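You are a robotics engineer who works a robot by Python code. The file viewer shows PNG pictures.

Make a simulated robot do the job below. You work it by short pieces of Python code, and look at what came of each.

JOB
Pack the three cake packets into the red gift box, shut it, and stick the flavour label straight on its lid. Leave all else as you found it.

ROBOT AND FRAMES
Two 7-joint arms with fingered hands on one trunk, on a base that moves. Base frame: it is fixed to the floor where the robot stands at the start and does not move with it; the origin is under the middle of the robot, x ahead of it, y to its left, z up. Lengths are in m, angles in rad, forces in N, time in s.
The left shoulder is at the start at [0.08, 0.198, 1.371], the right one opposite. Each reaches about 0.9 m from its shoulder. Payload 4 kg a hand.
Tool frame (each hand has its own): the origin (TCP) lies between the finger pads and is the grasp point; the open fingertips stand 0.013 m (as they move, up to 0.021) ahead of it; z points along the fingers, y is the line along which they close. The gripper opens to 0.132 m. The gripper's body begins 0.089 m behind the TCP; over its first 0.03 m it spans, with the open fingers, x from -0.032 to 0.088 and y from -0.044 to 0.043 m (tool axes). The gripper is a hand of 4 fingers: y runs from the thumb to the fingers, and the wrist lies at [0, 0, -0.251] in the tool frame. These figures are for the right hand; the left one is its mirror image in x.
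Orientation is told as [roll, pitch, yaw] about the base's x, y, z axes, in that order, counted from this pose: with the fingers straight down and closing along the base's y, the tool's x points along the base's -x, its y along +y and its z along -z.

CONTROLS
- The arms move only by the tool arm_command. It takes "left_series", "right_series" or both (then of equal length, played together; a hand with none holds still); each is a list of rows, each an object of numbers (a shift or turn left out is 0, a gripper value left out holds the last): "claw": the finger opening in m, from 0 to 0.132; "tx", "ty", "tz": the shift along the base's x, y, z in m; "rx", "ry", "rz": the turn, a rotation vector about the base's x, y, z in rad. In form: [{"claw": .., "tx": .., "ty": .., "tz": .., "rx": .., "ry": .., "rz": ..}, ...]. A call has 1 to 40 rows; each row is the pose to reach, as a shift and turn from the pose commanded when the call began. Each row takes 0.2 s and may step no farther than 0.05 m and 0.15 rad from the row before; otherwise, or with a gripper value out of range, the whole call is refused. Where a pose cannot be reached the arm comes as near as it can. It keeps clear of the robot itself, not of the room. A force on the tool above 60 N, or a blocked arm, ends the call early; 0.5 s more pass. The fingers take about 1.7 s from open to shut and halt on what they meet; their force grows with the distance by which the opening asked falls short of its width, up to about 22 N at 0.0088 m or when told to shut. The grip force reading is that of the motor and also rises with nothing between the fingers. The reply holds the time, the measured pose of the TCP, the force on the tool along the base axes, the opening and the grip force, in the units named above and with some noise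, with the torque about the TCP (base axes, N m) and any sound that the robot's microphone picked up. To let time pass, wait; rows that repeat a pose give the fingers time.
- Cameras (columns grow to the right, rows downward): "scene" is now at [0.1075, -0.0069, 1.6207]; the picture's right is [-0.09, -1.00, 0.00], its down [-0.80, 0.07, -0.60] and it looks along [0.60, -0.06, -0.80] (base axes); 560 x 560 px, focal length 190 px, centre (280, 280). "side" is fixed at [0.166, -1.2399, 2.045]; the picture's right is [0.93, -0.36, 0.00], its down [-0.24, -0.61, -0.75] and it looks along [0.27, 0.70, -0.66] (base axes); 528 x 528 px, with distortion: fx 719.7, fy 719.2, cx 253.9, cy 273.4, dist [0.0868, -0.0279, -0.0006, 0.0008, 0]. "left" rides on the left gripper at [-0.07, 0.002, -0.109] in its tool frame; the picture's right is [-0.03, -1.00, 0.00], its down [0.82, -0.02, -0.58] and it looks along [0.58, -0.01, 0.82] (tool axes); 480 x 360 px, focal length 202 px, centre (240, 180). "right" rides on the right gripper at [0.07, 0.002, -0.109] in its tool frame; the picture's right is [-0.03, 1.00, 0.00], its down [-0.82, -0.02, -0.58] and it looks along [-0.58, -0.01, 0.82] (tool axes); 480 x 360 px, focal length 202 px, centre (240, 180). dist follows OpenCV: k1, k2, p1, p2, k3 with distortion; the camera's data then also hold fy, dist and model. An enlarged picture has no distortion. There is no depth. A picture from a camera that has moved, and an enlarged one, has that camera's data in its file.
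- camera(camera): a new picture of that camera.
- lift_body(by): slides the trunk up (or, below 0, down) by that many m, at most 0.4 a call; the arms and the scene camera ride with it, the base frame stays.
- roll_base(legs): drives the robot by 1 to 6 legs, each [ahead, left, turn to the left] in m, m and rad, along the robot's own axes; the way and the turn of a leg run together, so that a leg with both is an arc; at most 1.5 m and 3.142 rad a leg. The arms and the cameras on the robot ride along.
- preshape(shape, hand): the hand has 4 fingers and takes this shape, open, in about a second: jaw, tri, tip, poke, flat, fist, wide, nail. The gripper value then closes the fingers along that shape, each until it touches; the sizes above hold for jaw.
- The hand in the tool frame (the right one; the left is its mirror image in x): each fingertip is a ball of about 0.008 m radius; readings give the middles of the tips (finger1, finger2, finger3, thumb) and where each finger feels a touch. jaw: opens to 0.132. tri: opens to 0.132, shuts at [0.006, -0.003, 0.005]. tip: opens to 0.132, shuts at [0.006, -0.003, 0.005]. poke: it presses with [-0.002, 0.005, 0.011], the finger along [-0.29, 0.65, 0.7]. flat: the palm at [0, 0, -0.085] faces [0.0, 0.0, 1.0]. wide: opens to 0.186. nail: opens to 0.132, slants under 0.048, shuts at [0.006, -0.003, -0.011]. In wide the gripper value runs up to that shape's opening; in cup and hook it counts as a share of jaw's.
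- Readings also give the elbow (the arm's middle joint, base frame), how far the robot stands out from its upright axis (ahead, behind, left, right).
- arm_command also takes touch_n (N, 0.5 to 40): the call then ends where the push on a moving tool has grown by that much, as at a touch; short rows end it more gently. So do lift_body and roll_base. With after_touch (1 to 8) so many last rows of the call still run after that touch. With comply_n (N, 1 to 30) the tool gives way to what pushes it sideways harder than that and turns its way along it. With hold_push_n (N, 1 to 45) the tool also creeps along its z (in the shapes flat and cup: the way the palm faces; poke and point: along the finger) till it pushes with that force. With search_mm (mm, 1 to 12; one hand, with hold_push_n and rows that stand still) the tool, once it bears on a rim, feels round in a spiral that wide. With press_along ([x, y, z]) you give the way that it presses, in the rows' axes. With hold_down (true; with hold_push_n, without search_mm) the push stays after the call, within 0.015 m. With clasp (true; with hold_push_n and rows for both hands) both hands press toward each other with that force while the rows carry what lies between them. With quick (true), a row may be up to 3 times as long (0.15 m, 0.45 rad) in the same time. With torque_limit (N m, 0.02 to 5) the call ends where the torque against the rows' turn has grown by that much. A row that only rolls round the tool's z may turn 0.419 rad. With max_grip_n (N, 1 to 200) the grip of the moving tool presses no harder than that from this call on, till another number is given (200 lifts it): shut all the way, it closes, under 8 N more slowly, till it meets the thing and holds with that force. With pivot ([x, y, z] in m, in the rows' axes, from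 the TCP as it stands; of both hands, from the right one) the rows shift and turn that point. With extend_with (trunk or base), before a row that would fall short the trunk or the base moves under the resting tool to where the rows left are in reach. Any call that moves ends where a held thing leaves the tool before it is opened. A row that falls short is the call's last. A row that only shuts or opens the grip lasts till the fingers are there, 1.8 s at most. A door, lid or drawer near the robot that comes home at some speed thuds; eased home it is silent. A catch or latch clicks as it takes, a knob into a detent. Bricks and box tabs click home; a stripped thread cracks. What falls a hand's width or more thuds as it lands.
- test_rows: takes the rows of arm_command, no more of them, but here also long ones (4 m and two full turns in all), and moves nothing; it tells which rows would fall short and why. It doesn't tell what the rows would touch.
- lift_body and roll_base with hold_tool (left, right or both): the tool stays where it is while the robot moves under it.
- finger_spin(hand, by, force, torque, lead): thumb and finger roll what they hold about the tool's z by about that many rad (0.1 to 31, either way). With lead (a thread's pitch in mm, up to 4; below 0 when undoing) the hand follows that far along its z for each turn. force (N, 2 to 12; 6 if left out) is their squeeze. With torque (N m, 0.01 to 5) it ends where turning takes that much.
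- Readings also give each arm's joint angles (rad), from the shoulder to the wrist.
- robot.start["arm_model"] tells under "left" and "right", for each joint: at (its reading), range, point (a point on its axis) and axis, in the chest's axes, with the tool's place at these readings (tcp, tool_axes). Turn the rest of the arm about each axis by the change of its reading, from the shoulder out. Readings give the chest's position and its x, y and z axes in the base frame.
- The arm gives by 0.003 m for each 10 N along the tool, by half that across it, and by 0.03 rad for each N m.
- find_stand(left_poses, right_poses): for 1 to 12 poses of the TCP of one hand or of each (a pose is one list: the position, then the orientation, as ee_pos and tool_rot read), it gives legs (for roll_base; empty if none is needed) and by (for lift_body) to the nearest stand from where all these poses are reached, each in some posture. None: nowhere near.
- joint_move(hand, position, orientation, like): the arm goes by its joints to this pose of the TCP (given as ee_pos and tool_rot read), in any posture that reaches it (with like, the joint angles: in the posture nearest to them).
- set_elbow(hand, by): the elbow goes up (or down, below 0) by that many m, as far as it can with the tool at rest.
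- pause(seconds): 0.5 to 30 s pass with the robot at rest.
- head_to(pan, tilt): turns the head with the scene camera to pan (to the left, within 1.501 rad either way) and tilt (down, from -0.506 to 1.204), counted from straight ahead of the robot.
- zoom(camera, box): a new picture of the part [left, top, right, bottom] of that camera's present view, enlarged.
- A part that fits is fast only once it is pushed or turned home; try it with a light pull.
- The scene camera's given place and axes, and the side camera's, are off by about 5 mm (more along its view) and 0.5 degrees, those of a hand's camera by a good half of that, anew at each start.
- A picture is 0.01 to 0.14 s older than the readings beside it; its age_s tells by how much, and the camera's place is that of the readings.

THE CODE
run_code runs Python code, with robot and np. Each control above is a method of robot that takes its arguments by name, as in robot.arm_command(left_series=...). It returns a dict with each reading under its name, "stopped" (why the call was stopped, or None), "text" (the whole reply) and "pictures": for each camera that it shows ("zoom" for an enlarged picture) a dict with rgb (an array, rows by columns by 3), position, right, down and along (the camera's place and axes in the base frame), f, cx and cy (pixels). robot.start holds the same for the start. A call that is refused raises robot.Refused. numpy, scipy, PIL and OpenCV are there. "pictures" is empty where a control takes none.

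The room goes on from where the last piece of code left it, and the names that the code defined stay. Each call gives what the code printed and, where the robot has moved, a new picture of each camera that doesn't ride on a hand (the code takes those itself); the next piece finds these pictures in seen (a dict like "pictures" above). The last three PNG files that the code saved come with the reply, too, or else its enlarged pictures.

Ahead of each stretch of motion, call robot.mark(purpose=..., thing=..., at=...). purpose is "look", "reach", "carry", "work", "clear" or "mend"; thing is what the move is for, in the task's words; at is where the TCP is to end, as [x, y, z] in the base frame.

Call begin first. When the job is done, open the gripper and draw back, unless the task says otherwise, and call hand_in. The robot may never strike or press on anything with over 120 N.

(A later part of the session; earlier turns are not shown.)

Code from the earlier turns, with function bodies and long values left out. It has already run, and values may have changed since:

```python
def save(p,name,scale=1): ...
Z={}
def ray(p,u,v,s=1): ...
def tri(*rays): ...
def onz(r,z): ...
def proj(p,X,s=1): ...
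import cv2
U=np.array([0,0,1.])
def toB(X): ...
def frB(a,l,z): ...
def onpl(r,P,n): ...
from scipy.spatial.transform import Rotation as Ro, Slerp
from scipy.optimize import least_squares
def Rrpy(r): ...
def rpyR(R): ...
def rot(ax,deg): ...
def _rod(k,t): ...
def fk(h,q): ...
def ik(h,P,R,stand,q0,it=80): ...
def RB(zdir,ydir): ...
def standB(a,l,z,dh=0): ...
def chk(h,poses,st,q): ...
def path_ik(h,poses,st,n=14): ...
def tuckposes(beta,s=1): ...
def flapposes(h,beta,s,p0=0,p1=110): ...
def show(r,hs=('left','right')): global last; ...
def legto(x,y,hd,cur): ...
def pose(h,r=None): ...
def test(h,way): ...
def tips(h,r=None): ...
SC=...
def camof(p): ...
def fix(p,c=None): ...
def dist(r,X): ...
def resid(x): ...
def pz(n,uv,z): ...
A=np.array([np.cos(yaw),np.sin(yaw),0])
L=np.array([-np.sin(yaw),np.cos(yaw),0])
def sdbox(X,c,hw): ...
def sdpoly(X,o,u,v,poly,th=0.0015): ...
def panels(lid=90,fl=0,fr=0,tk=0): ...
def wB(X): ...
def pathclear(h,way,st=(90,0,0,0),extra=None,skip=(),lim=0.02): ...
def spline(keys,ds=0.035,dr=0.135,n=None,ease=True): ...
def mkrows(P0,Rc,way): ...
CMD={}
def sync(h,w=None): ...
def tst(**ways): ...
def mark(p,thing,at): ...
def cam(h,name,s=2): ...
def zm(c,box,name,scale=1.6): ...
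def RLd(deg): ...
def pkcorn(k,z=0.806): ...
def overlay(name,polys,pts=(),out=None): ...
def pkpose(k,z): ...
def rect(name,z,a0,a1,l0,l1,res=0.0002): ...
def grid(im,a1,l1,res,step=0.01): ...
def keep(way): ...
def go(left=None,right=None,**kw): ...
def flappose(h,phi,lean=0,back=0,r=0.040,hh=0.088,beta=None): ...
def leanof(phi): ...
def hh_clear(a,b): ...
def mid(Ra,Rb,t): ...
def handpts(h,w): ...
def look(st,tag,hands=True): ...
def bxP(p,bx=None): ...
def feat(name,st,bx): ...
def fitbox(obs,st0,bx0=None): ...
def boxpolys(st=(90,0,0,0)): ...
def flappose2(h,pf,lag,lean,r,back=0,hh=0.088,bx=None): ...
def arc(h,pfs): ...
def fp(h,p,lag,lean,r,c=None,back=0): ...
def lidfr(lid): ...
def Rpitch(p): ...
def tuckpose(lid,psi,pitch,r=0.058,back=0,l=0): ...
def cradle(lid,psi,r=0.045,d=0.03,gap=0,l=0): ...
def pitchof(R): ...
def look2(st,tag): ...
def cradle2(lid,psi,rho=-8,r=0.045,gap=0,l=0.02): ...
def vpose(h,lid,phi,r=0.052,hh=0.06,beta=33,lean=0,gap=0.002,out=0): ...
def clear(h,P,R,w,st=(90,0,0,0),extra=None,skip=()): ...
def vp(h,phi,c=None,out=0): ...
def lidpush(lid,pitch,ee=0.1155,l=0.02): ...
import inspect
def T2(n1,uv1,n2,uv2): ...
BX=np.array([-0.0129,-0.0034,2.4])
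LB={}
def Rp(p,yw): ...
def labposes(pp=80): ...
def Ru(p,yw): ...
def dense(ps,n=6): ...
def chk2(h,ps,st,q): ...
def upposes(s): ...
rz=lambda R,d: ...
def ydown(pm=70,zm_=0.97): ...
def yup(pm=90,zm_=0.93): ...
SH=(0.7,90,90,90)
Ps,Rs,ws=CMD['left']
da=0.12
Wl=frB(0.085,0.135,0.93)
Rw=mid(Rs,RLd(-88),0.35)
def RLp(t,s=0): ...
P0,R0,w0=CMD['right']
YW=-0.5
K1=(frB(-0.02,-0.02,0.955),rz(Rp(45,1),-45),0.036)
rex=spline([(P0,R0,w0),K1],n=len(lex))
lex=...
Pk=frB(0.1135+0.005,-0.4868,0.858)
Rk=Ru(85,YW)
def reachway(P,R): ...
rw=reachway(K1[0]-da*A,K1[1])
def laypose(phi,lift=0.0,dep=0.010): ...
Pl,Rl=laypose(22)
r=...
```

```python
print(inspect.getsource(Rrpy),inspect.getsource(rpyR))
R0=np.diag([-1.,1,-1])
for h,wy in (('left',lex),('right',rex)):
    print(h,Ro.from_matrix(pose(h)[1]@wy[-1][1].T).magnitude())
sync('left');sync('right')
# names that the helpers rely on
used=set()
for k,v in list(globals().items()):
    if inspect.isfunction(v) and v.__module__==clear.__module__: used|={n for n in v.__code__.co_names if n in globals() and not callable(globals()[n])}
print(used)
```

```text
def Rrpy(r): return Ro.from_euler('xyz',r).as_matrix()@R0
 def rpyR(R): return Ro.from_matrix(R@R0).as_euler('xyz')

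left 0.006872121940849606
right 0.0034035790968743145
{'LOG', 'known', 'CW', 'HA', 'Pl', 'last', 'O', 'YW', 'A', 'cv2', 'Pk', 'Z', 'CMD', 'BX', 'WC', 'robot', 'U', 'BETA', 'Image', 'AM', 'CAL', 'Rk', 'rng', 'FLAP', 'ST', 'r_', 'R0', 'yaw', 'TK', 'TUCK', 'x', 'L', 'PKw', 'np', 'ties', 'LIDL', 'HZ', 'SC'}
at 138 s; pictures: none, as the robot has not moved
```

```python
H=cv2.getPerspectiveTransform(np.float32([[443,577],[783,558],[770,749],[438,770]]),np.float32([[70.5,110],[70.5,-110],[-70.5,-110],[-70.5,110]]))
q=cv2.perspectiveTransform(np.float32([[[583,598],[701,592],[694,727],[579,735]]]),H)[0];print(np.round(q,1),q.mean(0))
Pc,Rc,_=CMD['right']
rw=reachway(Pc,Rc);pathclear('right',rw,SH,lim=0.03)
rw=[(a,b,0.028) for a,b,c in rw]
Pl,Rl=laypose(22)
cw=spline([(Pk+0.03*U-0.02*A,Rk,0),(frB(0.045,-0.40,0.905),Ru(88,0),0),(frB(-0.005,-0.22,0.925),Ru(88,1.5),0),(Pl+0.03*U-0.05*L,Ru(74,2.4),0),(Pl+0.015*U,Rl,0)])
tst(right=keep(rw)+[(Pk,Rk,None),(Pk+0.03*U-0.02*A,Rk,None)]+keep(cw)[1::2]+[(Pl,Rl,None)])
st2=(0.18,0.1438,-0.141,1.36)
qq=np.array(last['right_joint angles'])
for i,(P_,R_,w_) in enumerate(rw+[(Pk,Rk,0)]):
    qq,e,pts=ik('right',P_,R_,st2,qq);print(i,round(e,3),np.round(qq,2),np.round(pts[3],2),np.round(pts[5],2))
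```

```text
[[ 49.7  19.3]
 [ 49.2 -57.5]
 [-50.3 -58.1]
 [-50.9  18. ]] [ -0.5599 -19.5797]
right 21 rows; near: {'table': (0.0261, 20), 'front': (0.0276, 8), 'wallR': (0.0273, 8), 'lid': (0.0298, 8)}
every row is in reach
0 0.0 [-1.02 -0.67  0.79  1.76  1.93  1.71 -0.41] [-0.47 -0.28  1.07] [-0.31 -0.03  1.12]
1 0.0 [-0.99 -0.67  0.77  1.73  1.89  1.64 -0.46] [-0.47 -0.29  1.07] [-0.31 -0.03  1.11]
2 0.0 [-0.96 -0.67  0.74  1.7   1.85  1.55 -0.51] [-0.48 -0.29  1.06] [-0.3  -0.04  1.09]
3 0.0 [-0.92 -0.68  0.72  1.68  1.82  1.45 -0.54] [-0.48 -0.29  1.06] [-0.3  -0.05  1.07]
4 0.0 [-0.87 -0.68  0.68  1.66  1.78  1.33 -0.56] [-0.49 -0.3   1.06] [-0.3  -0.06  1.05]
5 0.0 [-0.81 -0.69  0.64  1.64  1.74  1.2  -0.57] [-0.5  -0.3   1.06] [-0.29 -0.08  1.03]
6 0.0 [-0.73 -0.69  0.6   1.62  1.69  1.04 -0.55] [-0.51 -0.3   1.06] [-0.28 -0.1   1.01]
7 0.0 [-0.63 -0.69  0.55  1.61  1.61  0.87 -0.51] [-0.52 -0.3   1.06] [-0.28 -0.12  0.99]
8 0.0 [-0.5  -0.67  0.48  1.59  1.49  0.68 -0.43] [-0.53 -0.29  1.06] [-0.27 -0.15  0.97]
9 0.0 [-0.35 -0.61  0.37  1.6   1.26  0.49 -0.24] [-0.54 -0.28  1.05] [-0.27 -0.17  0.95]
10 0.0 [-0.18 -0.49  0.14  1.67  0.76  0.32  0.2 ] [-0.54 -0.26  1.04] [-0.26 -0.21  0.93]
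11 0.0 [-0.02 -0.4  -0.01  1.71  0.09  0.26  0.75] [-0.54 -0.25  1.04] [-0.26 -0.23  0.92]
12 0.0 [ 0.12 -0.38 -0.01  1.69 -0.52  0.28  1.19] [-0.54 -0.23  1.03] [-0.25 -0.26  0.92]
13 0.0 [ 0.26 -0.37  0.04  1.63 -0.96  0.38  1.42] [-0.52 -0.22  1.03] [-0.25 -0.29  0.92]
14 0.0 [ 0.39 -0.34  0.06  1.58 -1.21  0.49  1.46] [-0.51 -0.22  1.03] [-0.24 -0.32  0.92]
15 0.0 [ 0.5  -0.28  0.06  1.52 -1.37  0.6   1.41] [-0.49 -0.22  1.03] [-0.24 -0.35  0.91]
16 0.0 [ 0.59 -0.21  0.05  1.46 -1.46  0.7   1.3 ] [-0.47 -0.23  1.02] [-0.23 -0.38  0.91]
17 0.0 [ 0.67 -0.13  0.03  1.38 -1.52  0.78  1.16] [-0.45 -0.24  1.02] [-0.22 -0.41  0.9 ]
18 0.0 [ 0.72 -0.03  0.01  1.28 -1.55  0.84  1.06] [-0.42 -0.26  1.02] [-0.21 -0.44  0.9 ]
19 0.0 [ 0.75  0.11 -0.03  1.13 -1.53  0.88  0.93] [-0.39 -0.29  1.03] [-0.19 -0.47  0.89]
20 0.0 [ 0.76  0.19 -0.05  1.05 -1.52  0.9   0.86] [-0.38 -0.3   1.03] [-0.18 -0.48  0.88]
21 0.0 [ 0.67  0.38 -0.11  0.83 -1.35  0.85  0.71] [-0.33 -0.33  1.05] [-0.13 -0.48  0.88]
at 138 s; pictures: scene, side
```

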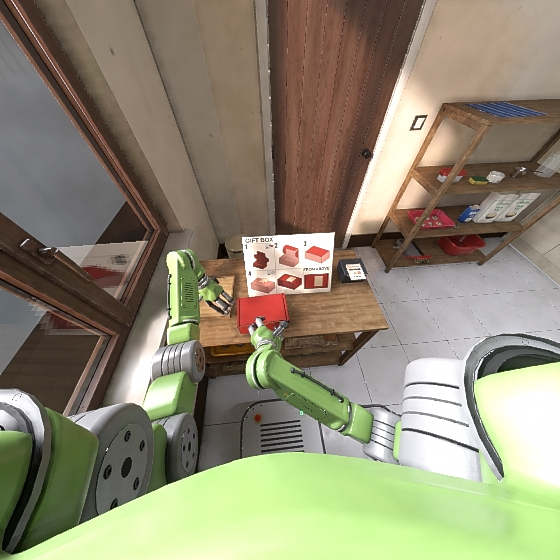

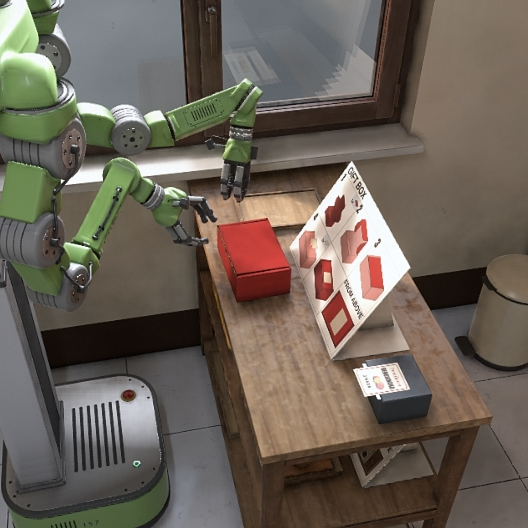

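```python
rw=spline([(Pc,Rc,0.028),(frB(-0.025,-0.23,0.94),rz(Rp(96,0),-120),0.028),(frB(0.03,-0.43,0.885),rz(Rp(88,YW),-174),0.028),(Pk-0.035*Rk[:,2],Rk,0.028)])
pathclear('right',rw,SH,lim=0.04)
t=robot.test_rows(right_series=mkrows(Pc,Rc,rw));print(t['text'][:200])
if 'every row' in t['text']:
    mark('reach','flavour label',Pk)
    r=go(right=rw)
    print(r['right_fingertips'],r['chest position'])
    cam('right','h1'); zm('side',[310,335,420,445],'L4',1.7); zm('scene',[325,250,385,310],'L5')
```

```text
right 22 rows; near: {'table': (0.0248, 21)}
every row is in reach
right fingertips at the last pose, as now bent (base frame): [[0.727, -0.37, 0.89], [0.72, -0.406, 0.89], [0.715, -0.405, 0.833], [0.721, -0.369, 0.833]]
t 143.5 stopped: None
  right B [ 0.0842 -0.4864  0.8616] rpy [ 85.1   0.  -99.1] F [-0.3, 0.6, 0.1] T [0.02, 0.03, -0.04] w 0.0281 g 0.1 q [ 0.73  0.18  0.06  0.92 -1.47  0.89  0.82]
  >> ["right joints allow a turn about the tool's z of: [2.269, -3.84]"]
  err right [0.0006 0.0001 0.0005] 0.003
[[0.0184, 0.0218, 0.0061], [-0.0176, 0.0224, 0.0051], [-0.0172, -0.0218, 0.0058], [0.0178, -0.0213, 0.0053]] [0.1816, 0.1428, 1.3588]
at 143 s; pictures: scene, side, h1.png, L4.png, L5.png
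```

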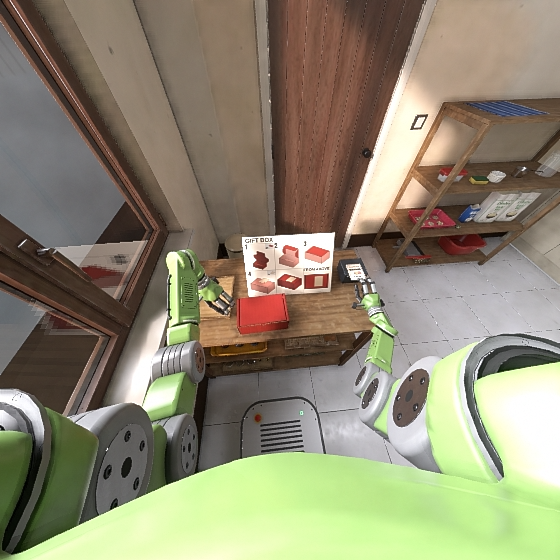

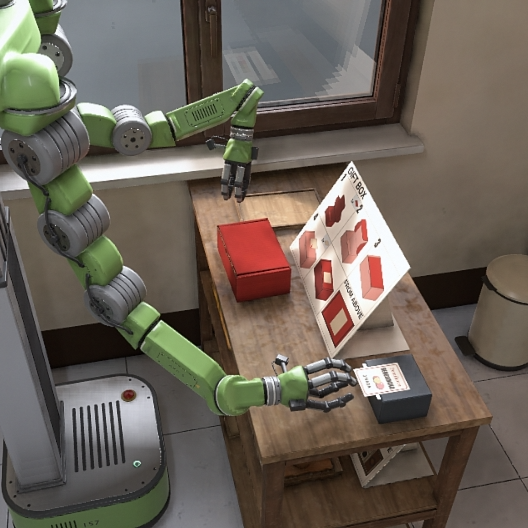

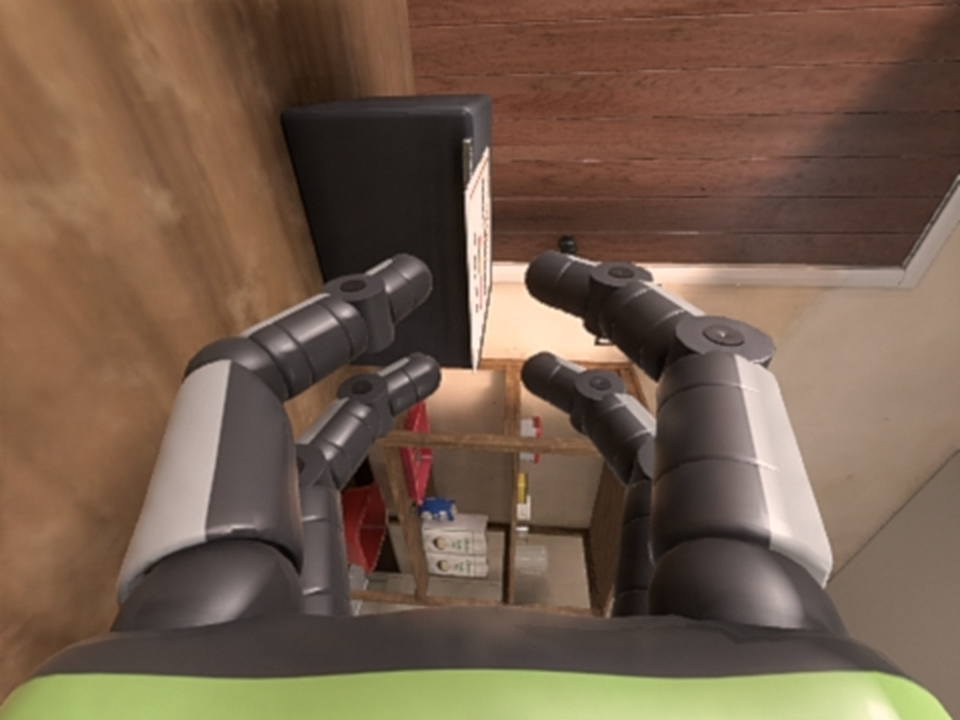

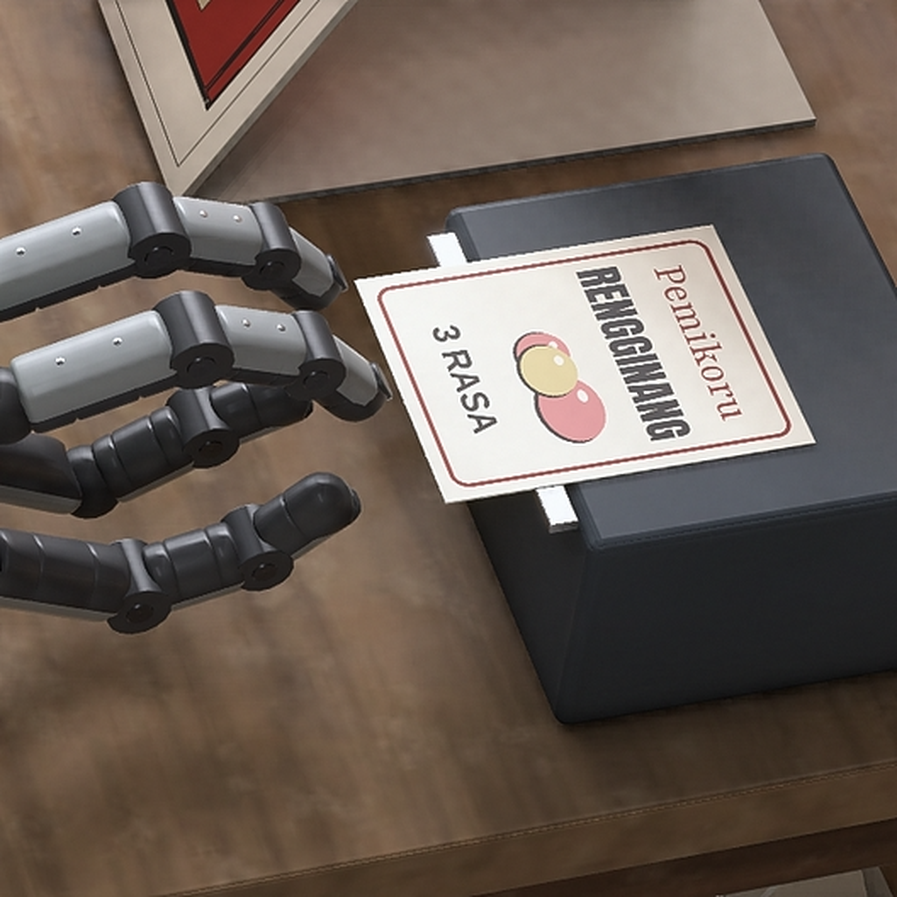

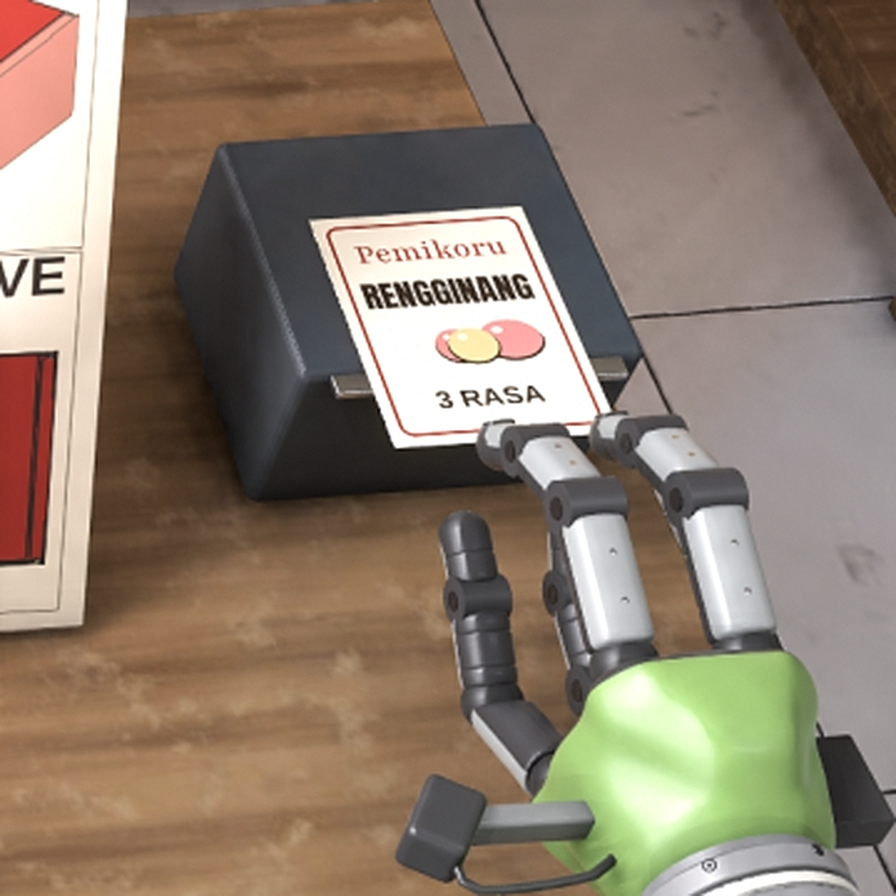

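```python
Pn,Rn=pose('right')
for n in ('h1','L4','L5'):
    print(n,'tips',[np.round(proj(fix(Z[n]),t,SC[n])) for t in tips('right')])
    print('  label',{k:np.round(proj(fix(Z[n]),LB[k],SC[n])) for k in ('FL','FR','BL','BR')})
for nm,a,b,c in [('FL',(394,449),(355,280),(465.5,196)),('BL',(309,220),(715,224),(489,148)),('BR',(523,206),(816,443),None),('FR',None,(444,502),(473,370))]:
    rs=[ray(fix(Z[n]),*uv,SC[n]) for n,uv in (('L5',a),('L4',b),('h1',c)) if uv]
    p,e=tri(*rs);print(nm,toB(p),e,np.round(Rn.T@(p-Pn),4))
```

```text
h1 tips [array([549., 274.]), array([544., 371.]), array([418., 372.]), array([406., 280.])]
  label {'FL': array([471., 189.]), 'FR': array([478., 377.]), 'BL': array([491., 145.]), 'BR': array([493., 280.])}
L4 tips [array([308., 285.]), array([348., 390.]), array([318., 501.]), array([277., 397.])]
  label {'FL': array([353., 280.]), 'FR': array([445., 504.]), 'BL': array([713., 225.]), 'BR': array([816., 442.])}
L5 tips [array([498., 450.]), array([610., 443.]), array([565., 530.]), array([463., 538.])]
  label {'FL': array([395., 448.]), 'FR': array([620., 432.]), 'BL': array([309., 221.]), 'BR': array([521., 206.])}
FL [ 0.114  -0.4493  0.8566] 0.0034 [ 0.0374 -0.0025  0.0299]
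BL [ 0.2148 -0.4502  0.8572] 0.0022 [0.0371 0.0067 0.1303]
BR [ 0.2131 -0.5263  0.8587] 0.0002 [-0.039   0.0081  0.1289]
FR [ 0.1142 -0.5222  0.8554] 0.0005 [-0.0356 -0.0036  0.0306]
at 143 s; pictures: none, as the robot has not moved
```

```python
Pk=frB(0.1185,-0.4870,0.8574)
Pc,Rc,_=CMD['right']
way=[(Pc+(Pk-Pc)*t,Rk,w) for t,w in ((0.3,0.024),(0.65,0.02),(0.9,0.016),(1,0.012),(1,0.0),(1,0.0))]
mark('reach','flavour label',Pk)
r=go(right=way,max_grip_n=10)
print(r['right_fingertips'])
cam('right','h2'); zm('side',[320,335,430,445],'L6',1.7); zm('scene',[325,250,385,310],'L7')
```

```text
t 146.9 stopped: None
  right B [ 0.1187 -0.487   0.8581] rpy [ 85.    0.  -99.1] F [-0.2, -0.3, -1.0] T [0.01, 0.0, 0.01] w 0.0001 g 10.1 q [ 0.67  0.32  0.    0.78 -1.36  0.86  0.72]
  right_touch [[0.0186, 0.0011, 0.0051], [-0.0178, 0.0006, 0.0046], [-0.0179, -0.0002, 0.0033], [0.0178, 0.0013, 0.0044]]
  >> ["right joints allow a turn about the tool's z of: [2.618, -3.665]"]
  err right [0.0002 0.     0.0007] 0.002
[[0.0179, 0.0073, 0.0052], [-0.0168, 0.0061, 0.0046], [-0.0184, -0.0048, 0.004], [0.0182, -0.005, 0.0047]]
at 147 s; pictures: scene, side, h2.png, L6.png, L7.png
```

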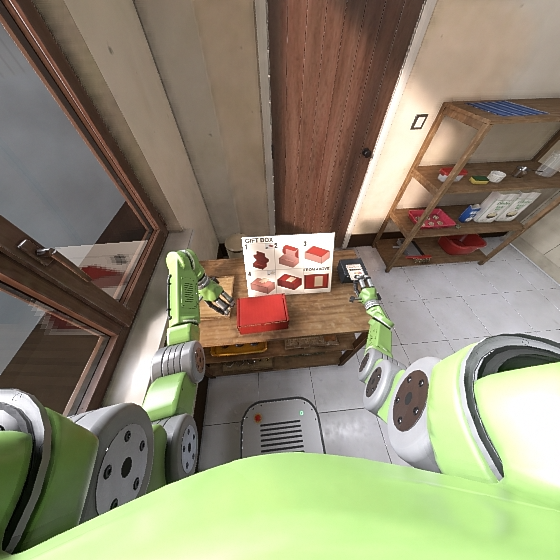

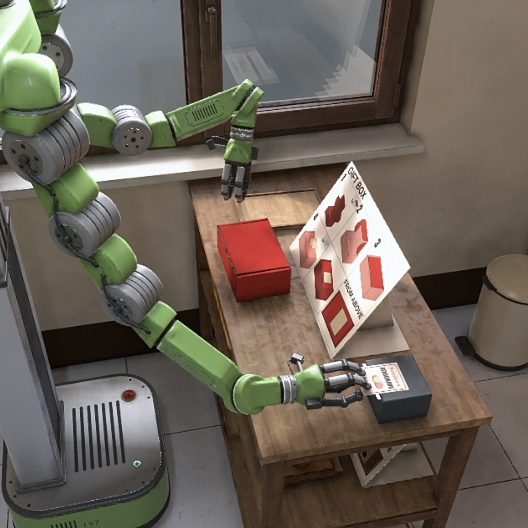

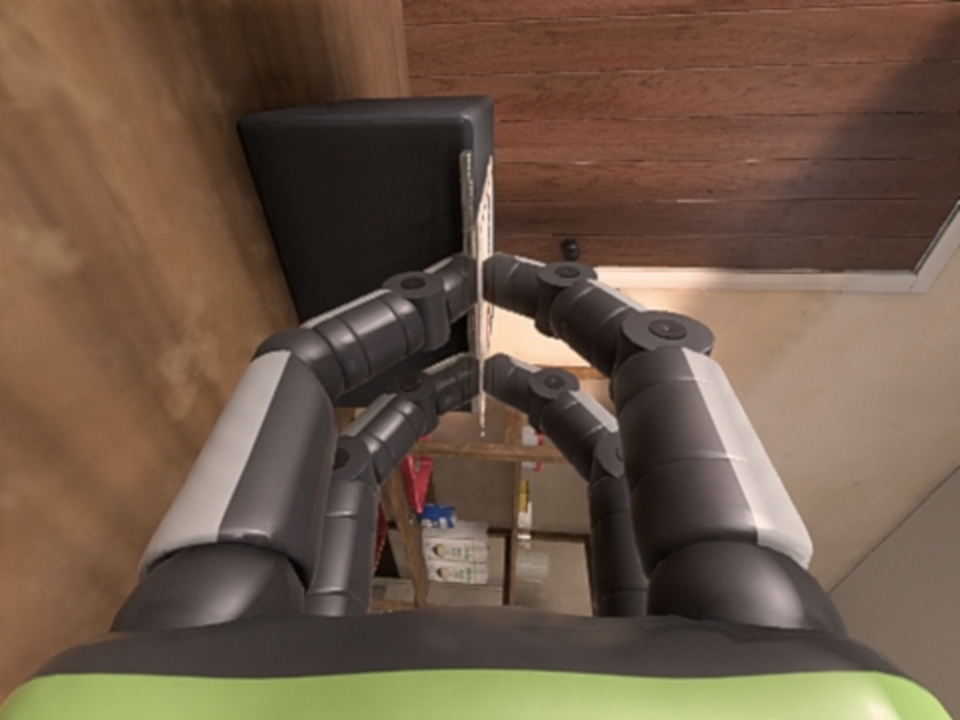

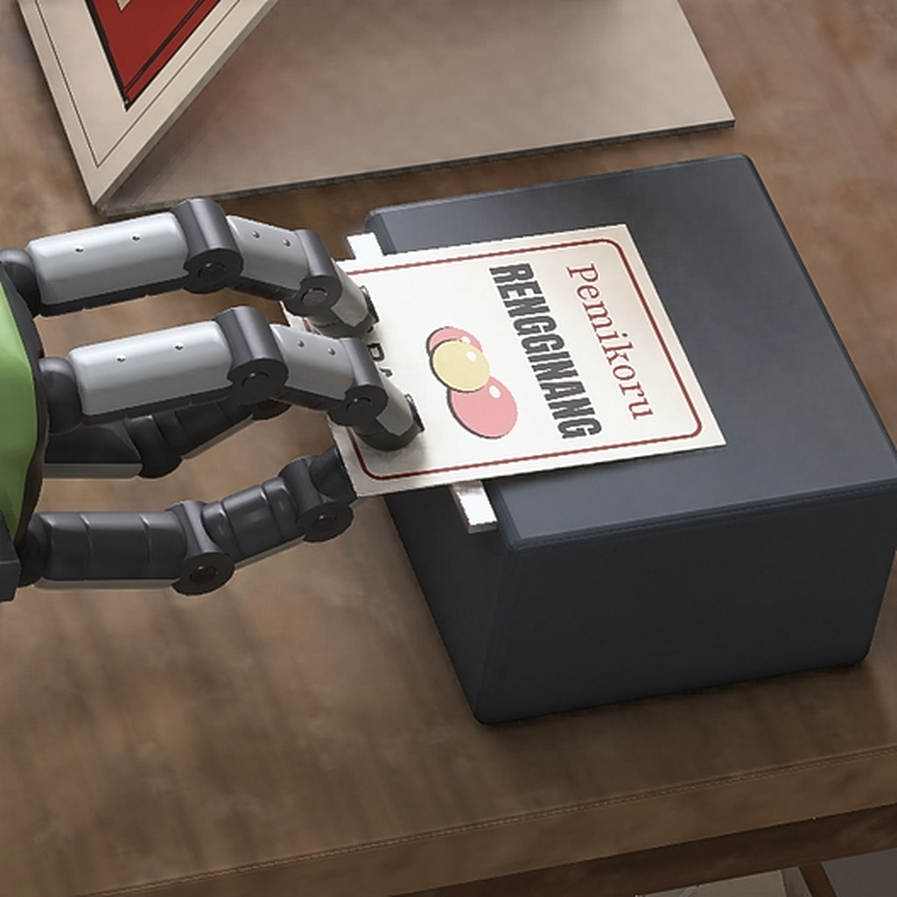

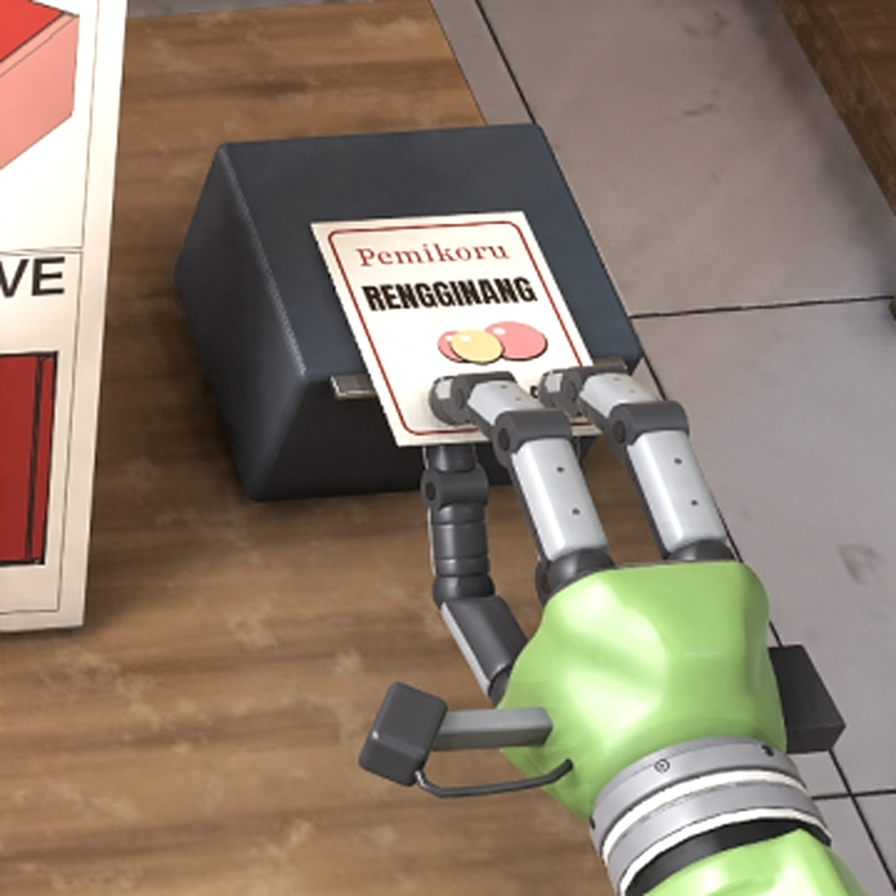

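```python
way=[(Pk+U*u-A*a,Rk,None) for u,a in ((0.003,0.001),(0.008,0.004),(0.016,0.010),(0.026,0.018),(0.034,0.026))]
mark('carry','flavour label',way[-1][0])
r=go(right=way)
print(r['right_fingertips'])
cam('right','h3'); zm('side',[315,320,425,430],'L8',1.7); zm('scene',[328,250,388,310],'L9')
```

```text
t 148.5 stopped: None
  right B [ 0.093  -0.4877  0.8929] rpy [ 85.    0.  -99.1] F [-0.4, -0.6, -0.3] T [-0.02, 0.0, -0.01] w 0.0001 g 9.5 q [ 0.72  0.1   0.16  1.02 -1.57  0.84  1.  ]
  right_touch [[0.0179, 0.0007, 0.0052], [-0.0177, 0.0015, 0.0048], [-0.0178, 0.0002, 0.0042], [0.0182, 0.0006, 0.0049]]
  >> ["right joints allow a turn about the tool's z of: [2.094, -4.014]"]
  err right [ 0.0005 -0.0007  0.0015] 0.002
[[0.0179, 0.0073, 0.0052], [-0.0168, 0.0061, 0.0046], [-0.0184, -0.0048, 0.004], [0.0182, -0.005, 0.0047]]
at 149 s; pictures: scene, side, h3.png, L8.png, L9.png
```

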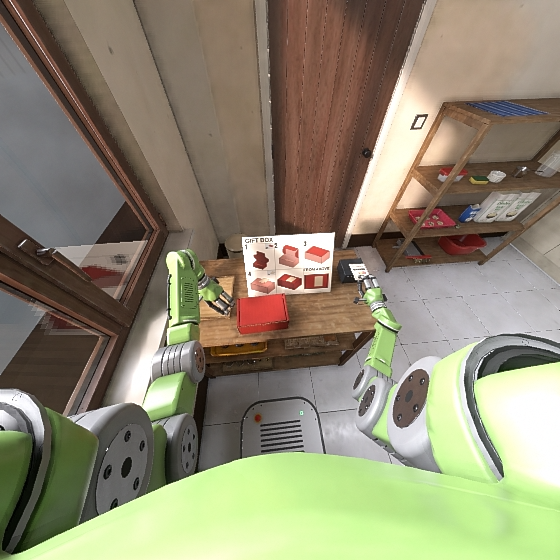

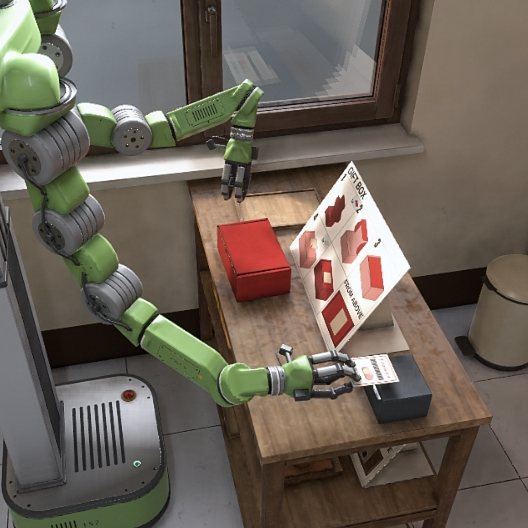

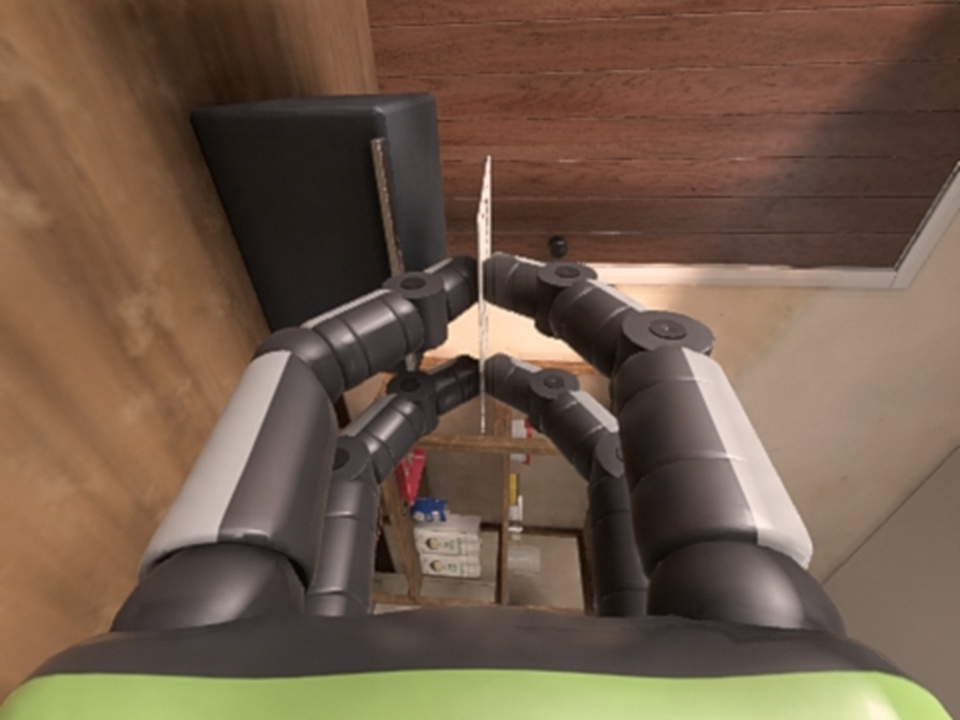

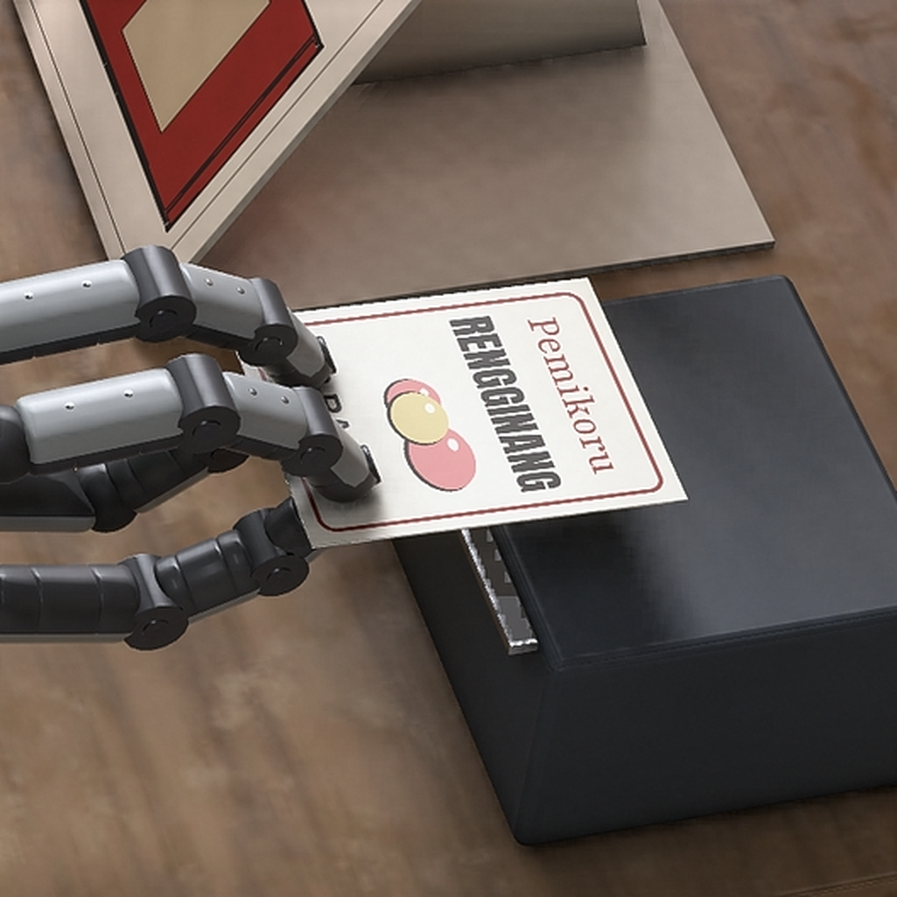

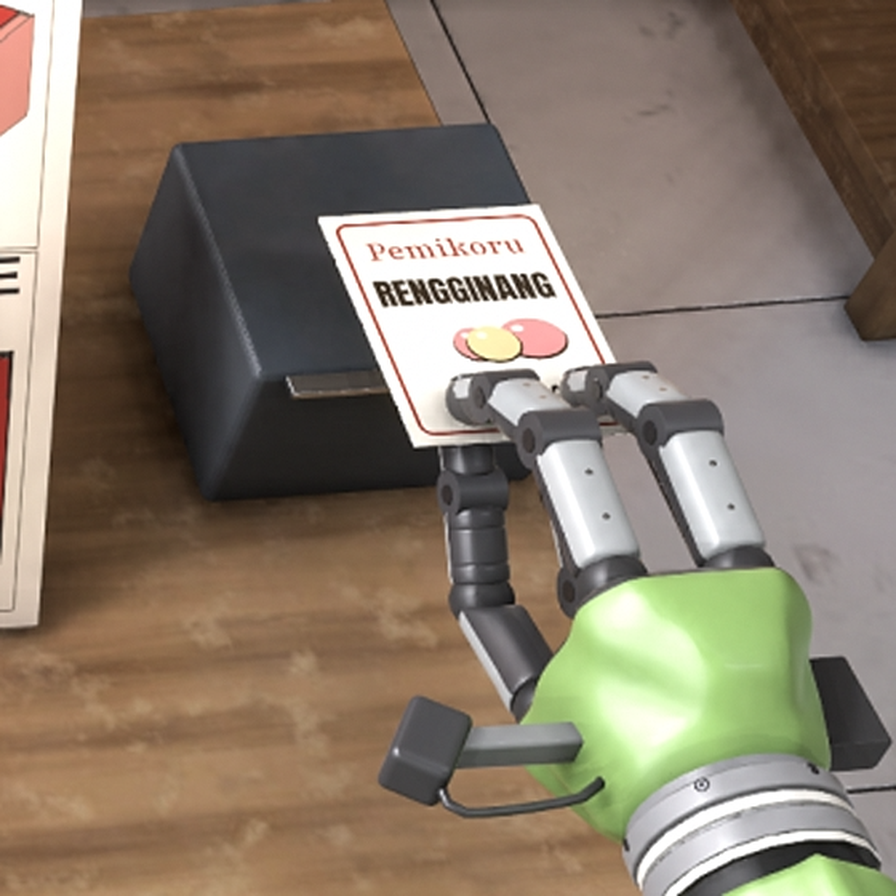

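```python
LW,LH=0.0763,0.1003
def labcorn(c,Rlab): # label frame: x ahead (long), y left, z up
    return {k:c+Rlab@np.array([sx*LH/2,sy*LW/2,0]) for k,(sx,sy) in dict(FL=(-1,1),FR=(-1,-1),BR=(1,-1),BL=(1,1)).items()}
def fitlab(obs,c0,Rl0):
    def res(x):
        cs=labcorn(c0+x[:3]/1000,Rl0@Ro.from_rotvec(np.radians(x[3:])).as_matrix())
        return np.r_[np.concatenate([dist(ray(fix(Z[n]),*uv,SC[n]),cs[k])*1000*wt for n,k,uv,wt in obs]),x*0.02]
    s=least_squares(res,np.zeros(6));x=s.x
    print('shift',np.round(x,2),'res',np.round(np.linalg.norm(s.fun[:-6].reshape(-1,3),axis=1),1))
    return c0+x[:3]/1000,Rl0@Ro.from_rotvec(np.radians(x[3:])).as_matrix()
Pn,Rn=pose('right')
M0=np.array([[0,1,0],[0,0,1],[1,0,0.]]) # label axes in tool frame (columns)
cl,Rlab=fitlab([('L8','BL',(586,279),1),('L8','BR',(687,499),1),('L8','FR',(314,547),1),('L9','BL',(319,218),1),('L9','BR',(538,204),1),('L9','FL',(415,447),1)],Pn+Rn@np.array([0,0,0.045]),Rn@M0)
cT=Rn.T@(cl-Pn);MT=Rn.T@Rlab;print(np.round(cT,4),np.round(np.degrees(Ro.from_matrix(M0.T@MT).as_rotvec()),2))
print({k:np.round(proj(fix(Z['h3']),v,2)) for k,v in labcorn(cl,Rlab).items()})
```

```text
shift [-3.08  0.98  5.03  0.13 -2.3  -0.18] res [0.2 0.3 0.4 0.5 0.3 0.3]
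[0.0005 0.0047 0.0414] [ 0.13 -2.3  -0.18]
{'FL': array([489., 224.]), 'FR': array([491., 441.]), 'BR': array([495., 309.]), 'BL': array([494., 158.])}
at 149 s; pictures: none, as the robot has not moved
```

```python
cT=np.array([0.0005,0.0022,0.042]);MT=M0@Ro.from_rotvec(np.radians([0,-2.0,-0.1])).as_matrix()
ZL=0.8655
def lay(phi,lift=0.0,da_=0.0,dl_=0.0,dyaw=0.0):
    Rlab=rot(U,BX[2]+dyaw)@np.column_stack([A,L,U])@Ro.from_euler('y',phi,degrees=True).as_matrix()
    far=bxP((LH/2+da_,-0.0197+dl_,ZL+lift));c=far-Rlab[:,0]*LH/2;R=Rlab@MT.T
    return c-R@cT,R
ex=np.array([np.r_[cT+MT@np.array([x,y,0]),0.001] for x in (-0.05,0,0.05) for y in (-0.038,0,0.038)])
Pl,Rl=lay(21);print(toB(Pl),{k:round(v,4) for k,v in clear('right',Pl,Rl,0,SH).items() if v<0.03})
Ph,Rh=lay(21,0.012)
Pc,Rc,_=CMD['right']
cw=spline([(Pc,Rc,0),(frB(0.035,-0.43,0.918),Ru(90,0),0),(frB(-0.02,-0.25,0.945),Ru(94,1.2),0),(frB(-0.047,-0.08,0.945),Ru(76,2.2),0),(Ph,Rh,0)],ds=0.03)
pathclear('right',cw,SH,extra=ex,lim=0.04)
Rpin=RLp(0);Pw=bxP((0.045,0.085,0.915))
Pcl,Rcl,_=CMD['left']
lw=spline([(Pcl,Rcl,0.004),(Pw,Rpin,0.004)],n=len(cw));pathclear('left',lw,SH,lim=0.04)
print('hh',min(hh_clear(a,b) for a,b in zip(lw,cw)),len(lw),len(cw))
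t=robot.test_rows(right_series=mkrows(Pc,Rc,keep(cw)),left_series=mkrows(Pcl,Rcl,keep(lw)));print(t['text'][:200])
```

```text
[-0.0482 -0.0252  0.8979] {'front': 0.003, 'lid': 0.0036, 'tuck': 0.0041}
right 19 rows; near: {'front': (0.015, 18), 'back': (0.02, 18), 'wallR': (0.0341, 13), 'disp': (0.0381, 0), 'lid': (0.011, 18), 'flapR': (0.036, 17), 'tuck': (0.0154, 18)}
left 19 rows; near: {'back': (0.0377, 18), 'wallL': (0.036, 18), 'lid': (0.0363, 18), 'flapL': (0.0366, 18)}
hh 0.0641795057548202 19 19
every row is in reach
left fingertips at the last pose, as now bent (base frame): [[0.741, 0.206, 0.909], [0.737, 0.17, 0.909], [0.757, 0.168, 0.909], [0.761, 0.204, 0.909]]
right fingertips at the la
at 149 s; pictures: scene, side
```

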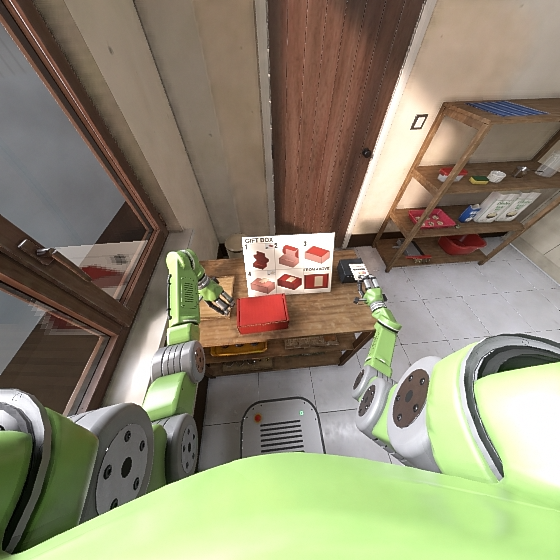

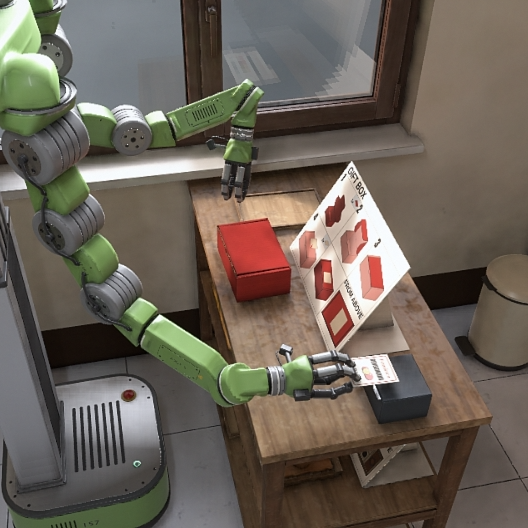

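```python
PHI=24
Pl,Rl=lay(PHI);print(toB(Pl),{k:round(v,4) for k,v in clear('right',Pl,Rl,0,SH).items() if v<0.03})
Ph,Rh=lay(PHI,0.010)
cw=spline([(Pc,Rc,0),(frB(0.035,-0.43,0.918),Ru(90,0),0),(frB(-0.02,-0.25,0.945),Ru(94,1.2),0),(frB(-0.046,-0.075,0.945),Ru(73,2.2),0),(Ph,Rh,0)],ds=0.03)
pathclear('right',cw,SH,extra=ex,lim=0.03)
lw=spline([(Pcl,Rcl,0.004),(Pw,Rpin,0.004)],n=12);lw=[(Pcl,Rcl,0.004)]*(len(cw)-len(lw))+lw
t=robot.test_rows(right_series=mkrows(Pc,Rc,keep(cw)),left_series=mkrows(Pcl,Rcl,keep(lw)));print(t['text'][:40])
if 'every row' in t['text']:
    mark('carry','flavour label',Pl)
    r=go(left=keep(lw),right=keep(cw))
    print(r['right_fingertips'],r['chest position'])
    cam('right','h4');cam('left','h5'); zm('side',[205,205,305,305],'d6',1.7); zm('scene',[230,278,296,344],'s5')
```

```text
[-0.0464 -0.0251  0.9023] {'front': 0.0092, 'lid': 0.0093, 'tuck': 0.0097}
right 19 rows; near: {'front': (0.0192, 18), 'back': (0.0189, 18), 'lid': (0.009, 18), 'tuck': (0.0193, 18)}
every row is in reach
left fingertips at
t 153.6 stopped: None
  left B [0.0295 0.0839 0.914 ] rpy [-0.1 -0.1 83.5] F [-0.3, 0.8, -0.7] T [0.01, 0.01, 0.02] w 0.0045 g 0.1 q [-0.16  0.09  0.94  0.76  2.34  2.24 -0.62]
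  right B [-0.0459 -0.0254  0.9146] rpy [ 64.1   0.1 -96.3] F [-0.2, -0.2, 0.6] T [-0.03, -0.03, 0.04] w 0.0001 g 10.0 q [-0.87 -0.7   0.93  1.29  1.84  1.05 -2.18]
  right_touch [[0.0179, 0.0015, 0.0056], [-0.0182, 0.0011, 0.004], [-0.0183, 0.0014, 0.0038], [0.0179, 0.0014, 0.0056]]
  >> ["left joints allow a turn about the tool's z of: [2.618, -3.84]", "right joints allow a turn about the tool's z of: [5.236, -1.222]"]
  err left [ 0.001   0.0005 -0.001 ] 0.003
  err right [ 0.0005 -0.0003  0.0023] 0.001
[[0.0179, 0.0063, 0.0046], [-0.0168, 0.0061, 0.0046], [-0.0184, -0.0048, 0.004], [0.0182, -0.005, 0.0047]] [0.18, 0.1437, 1.3587]
at 154 s; pictures: scene, side, h5.png, d6.png, s5.png
```

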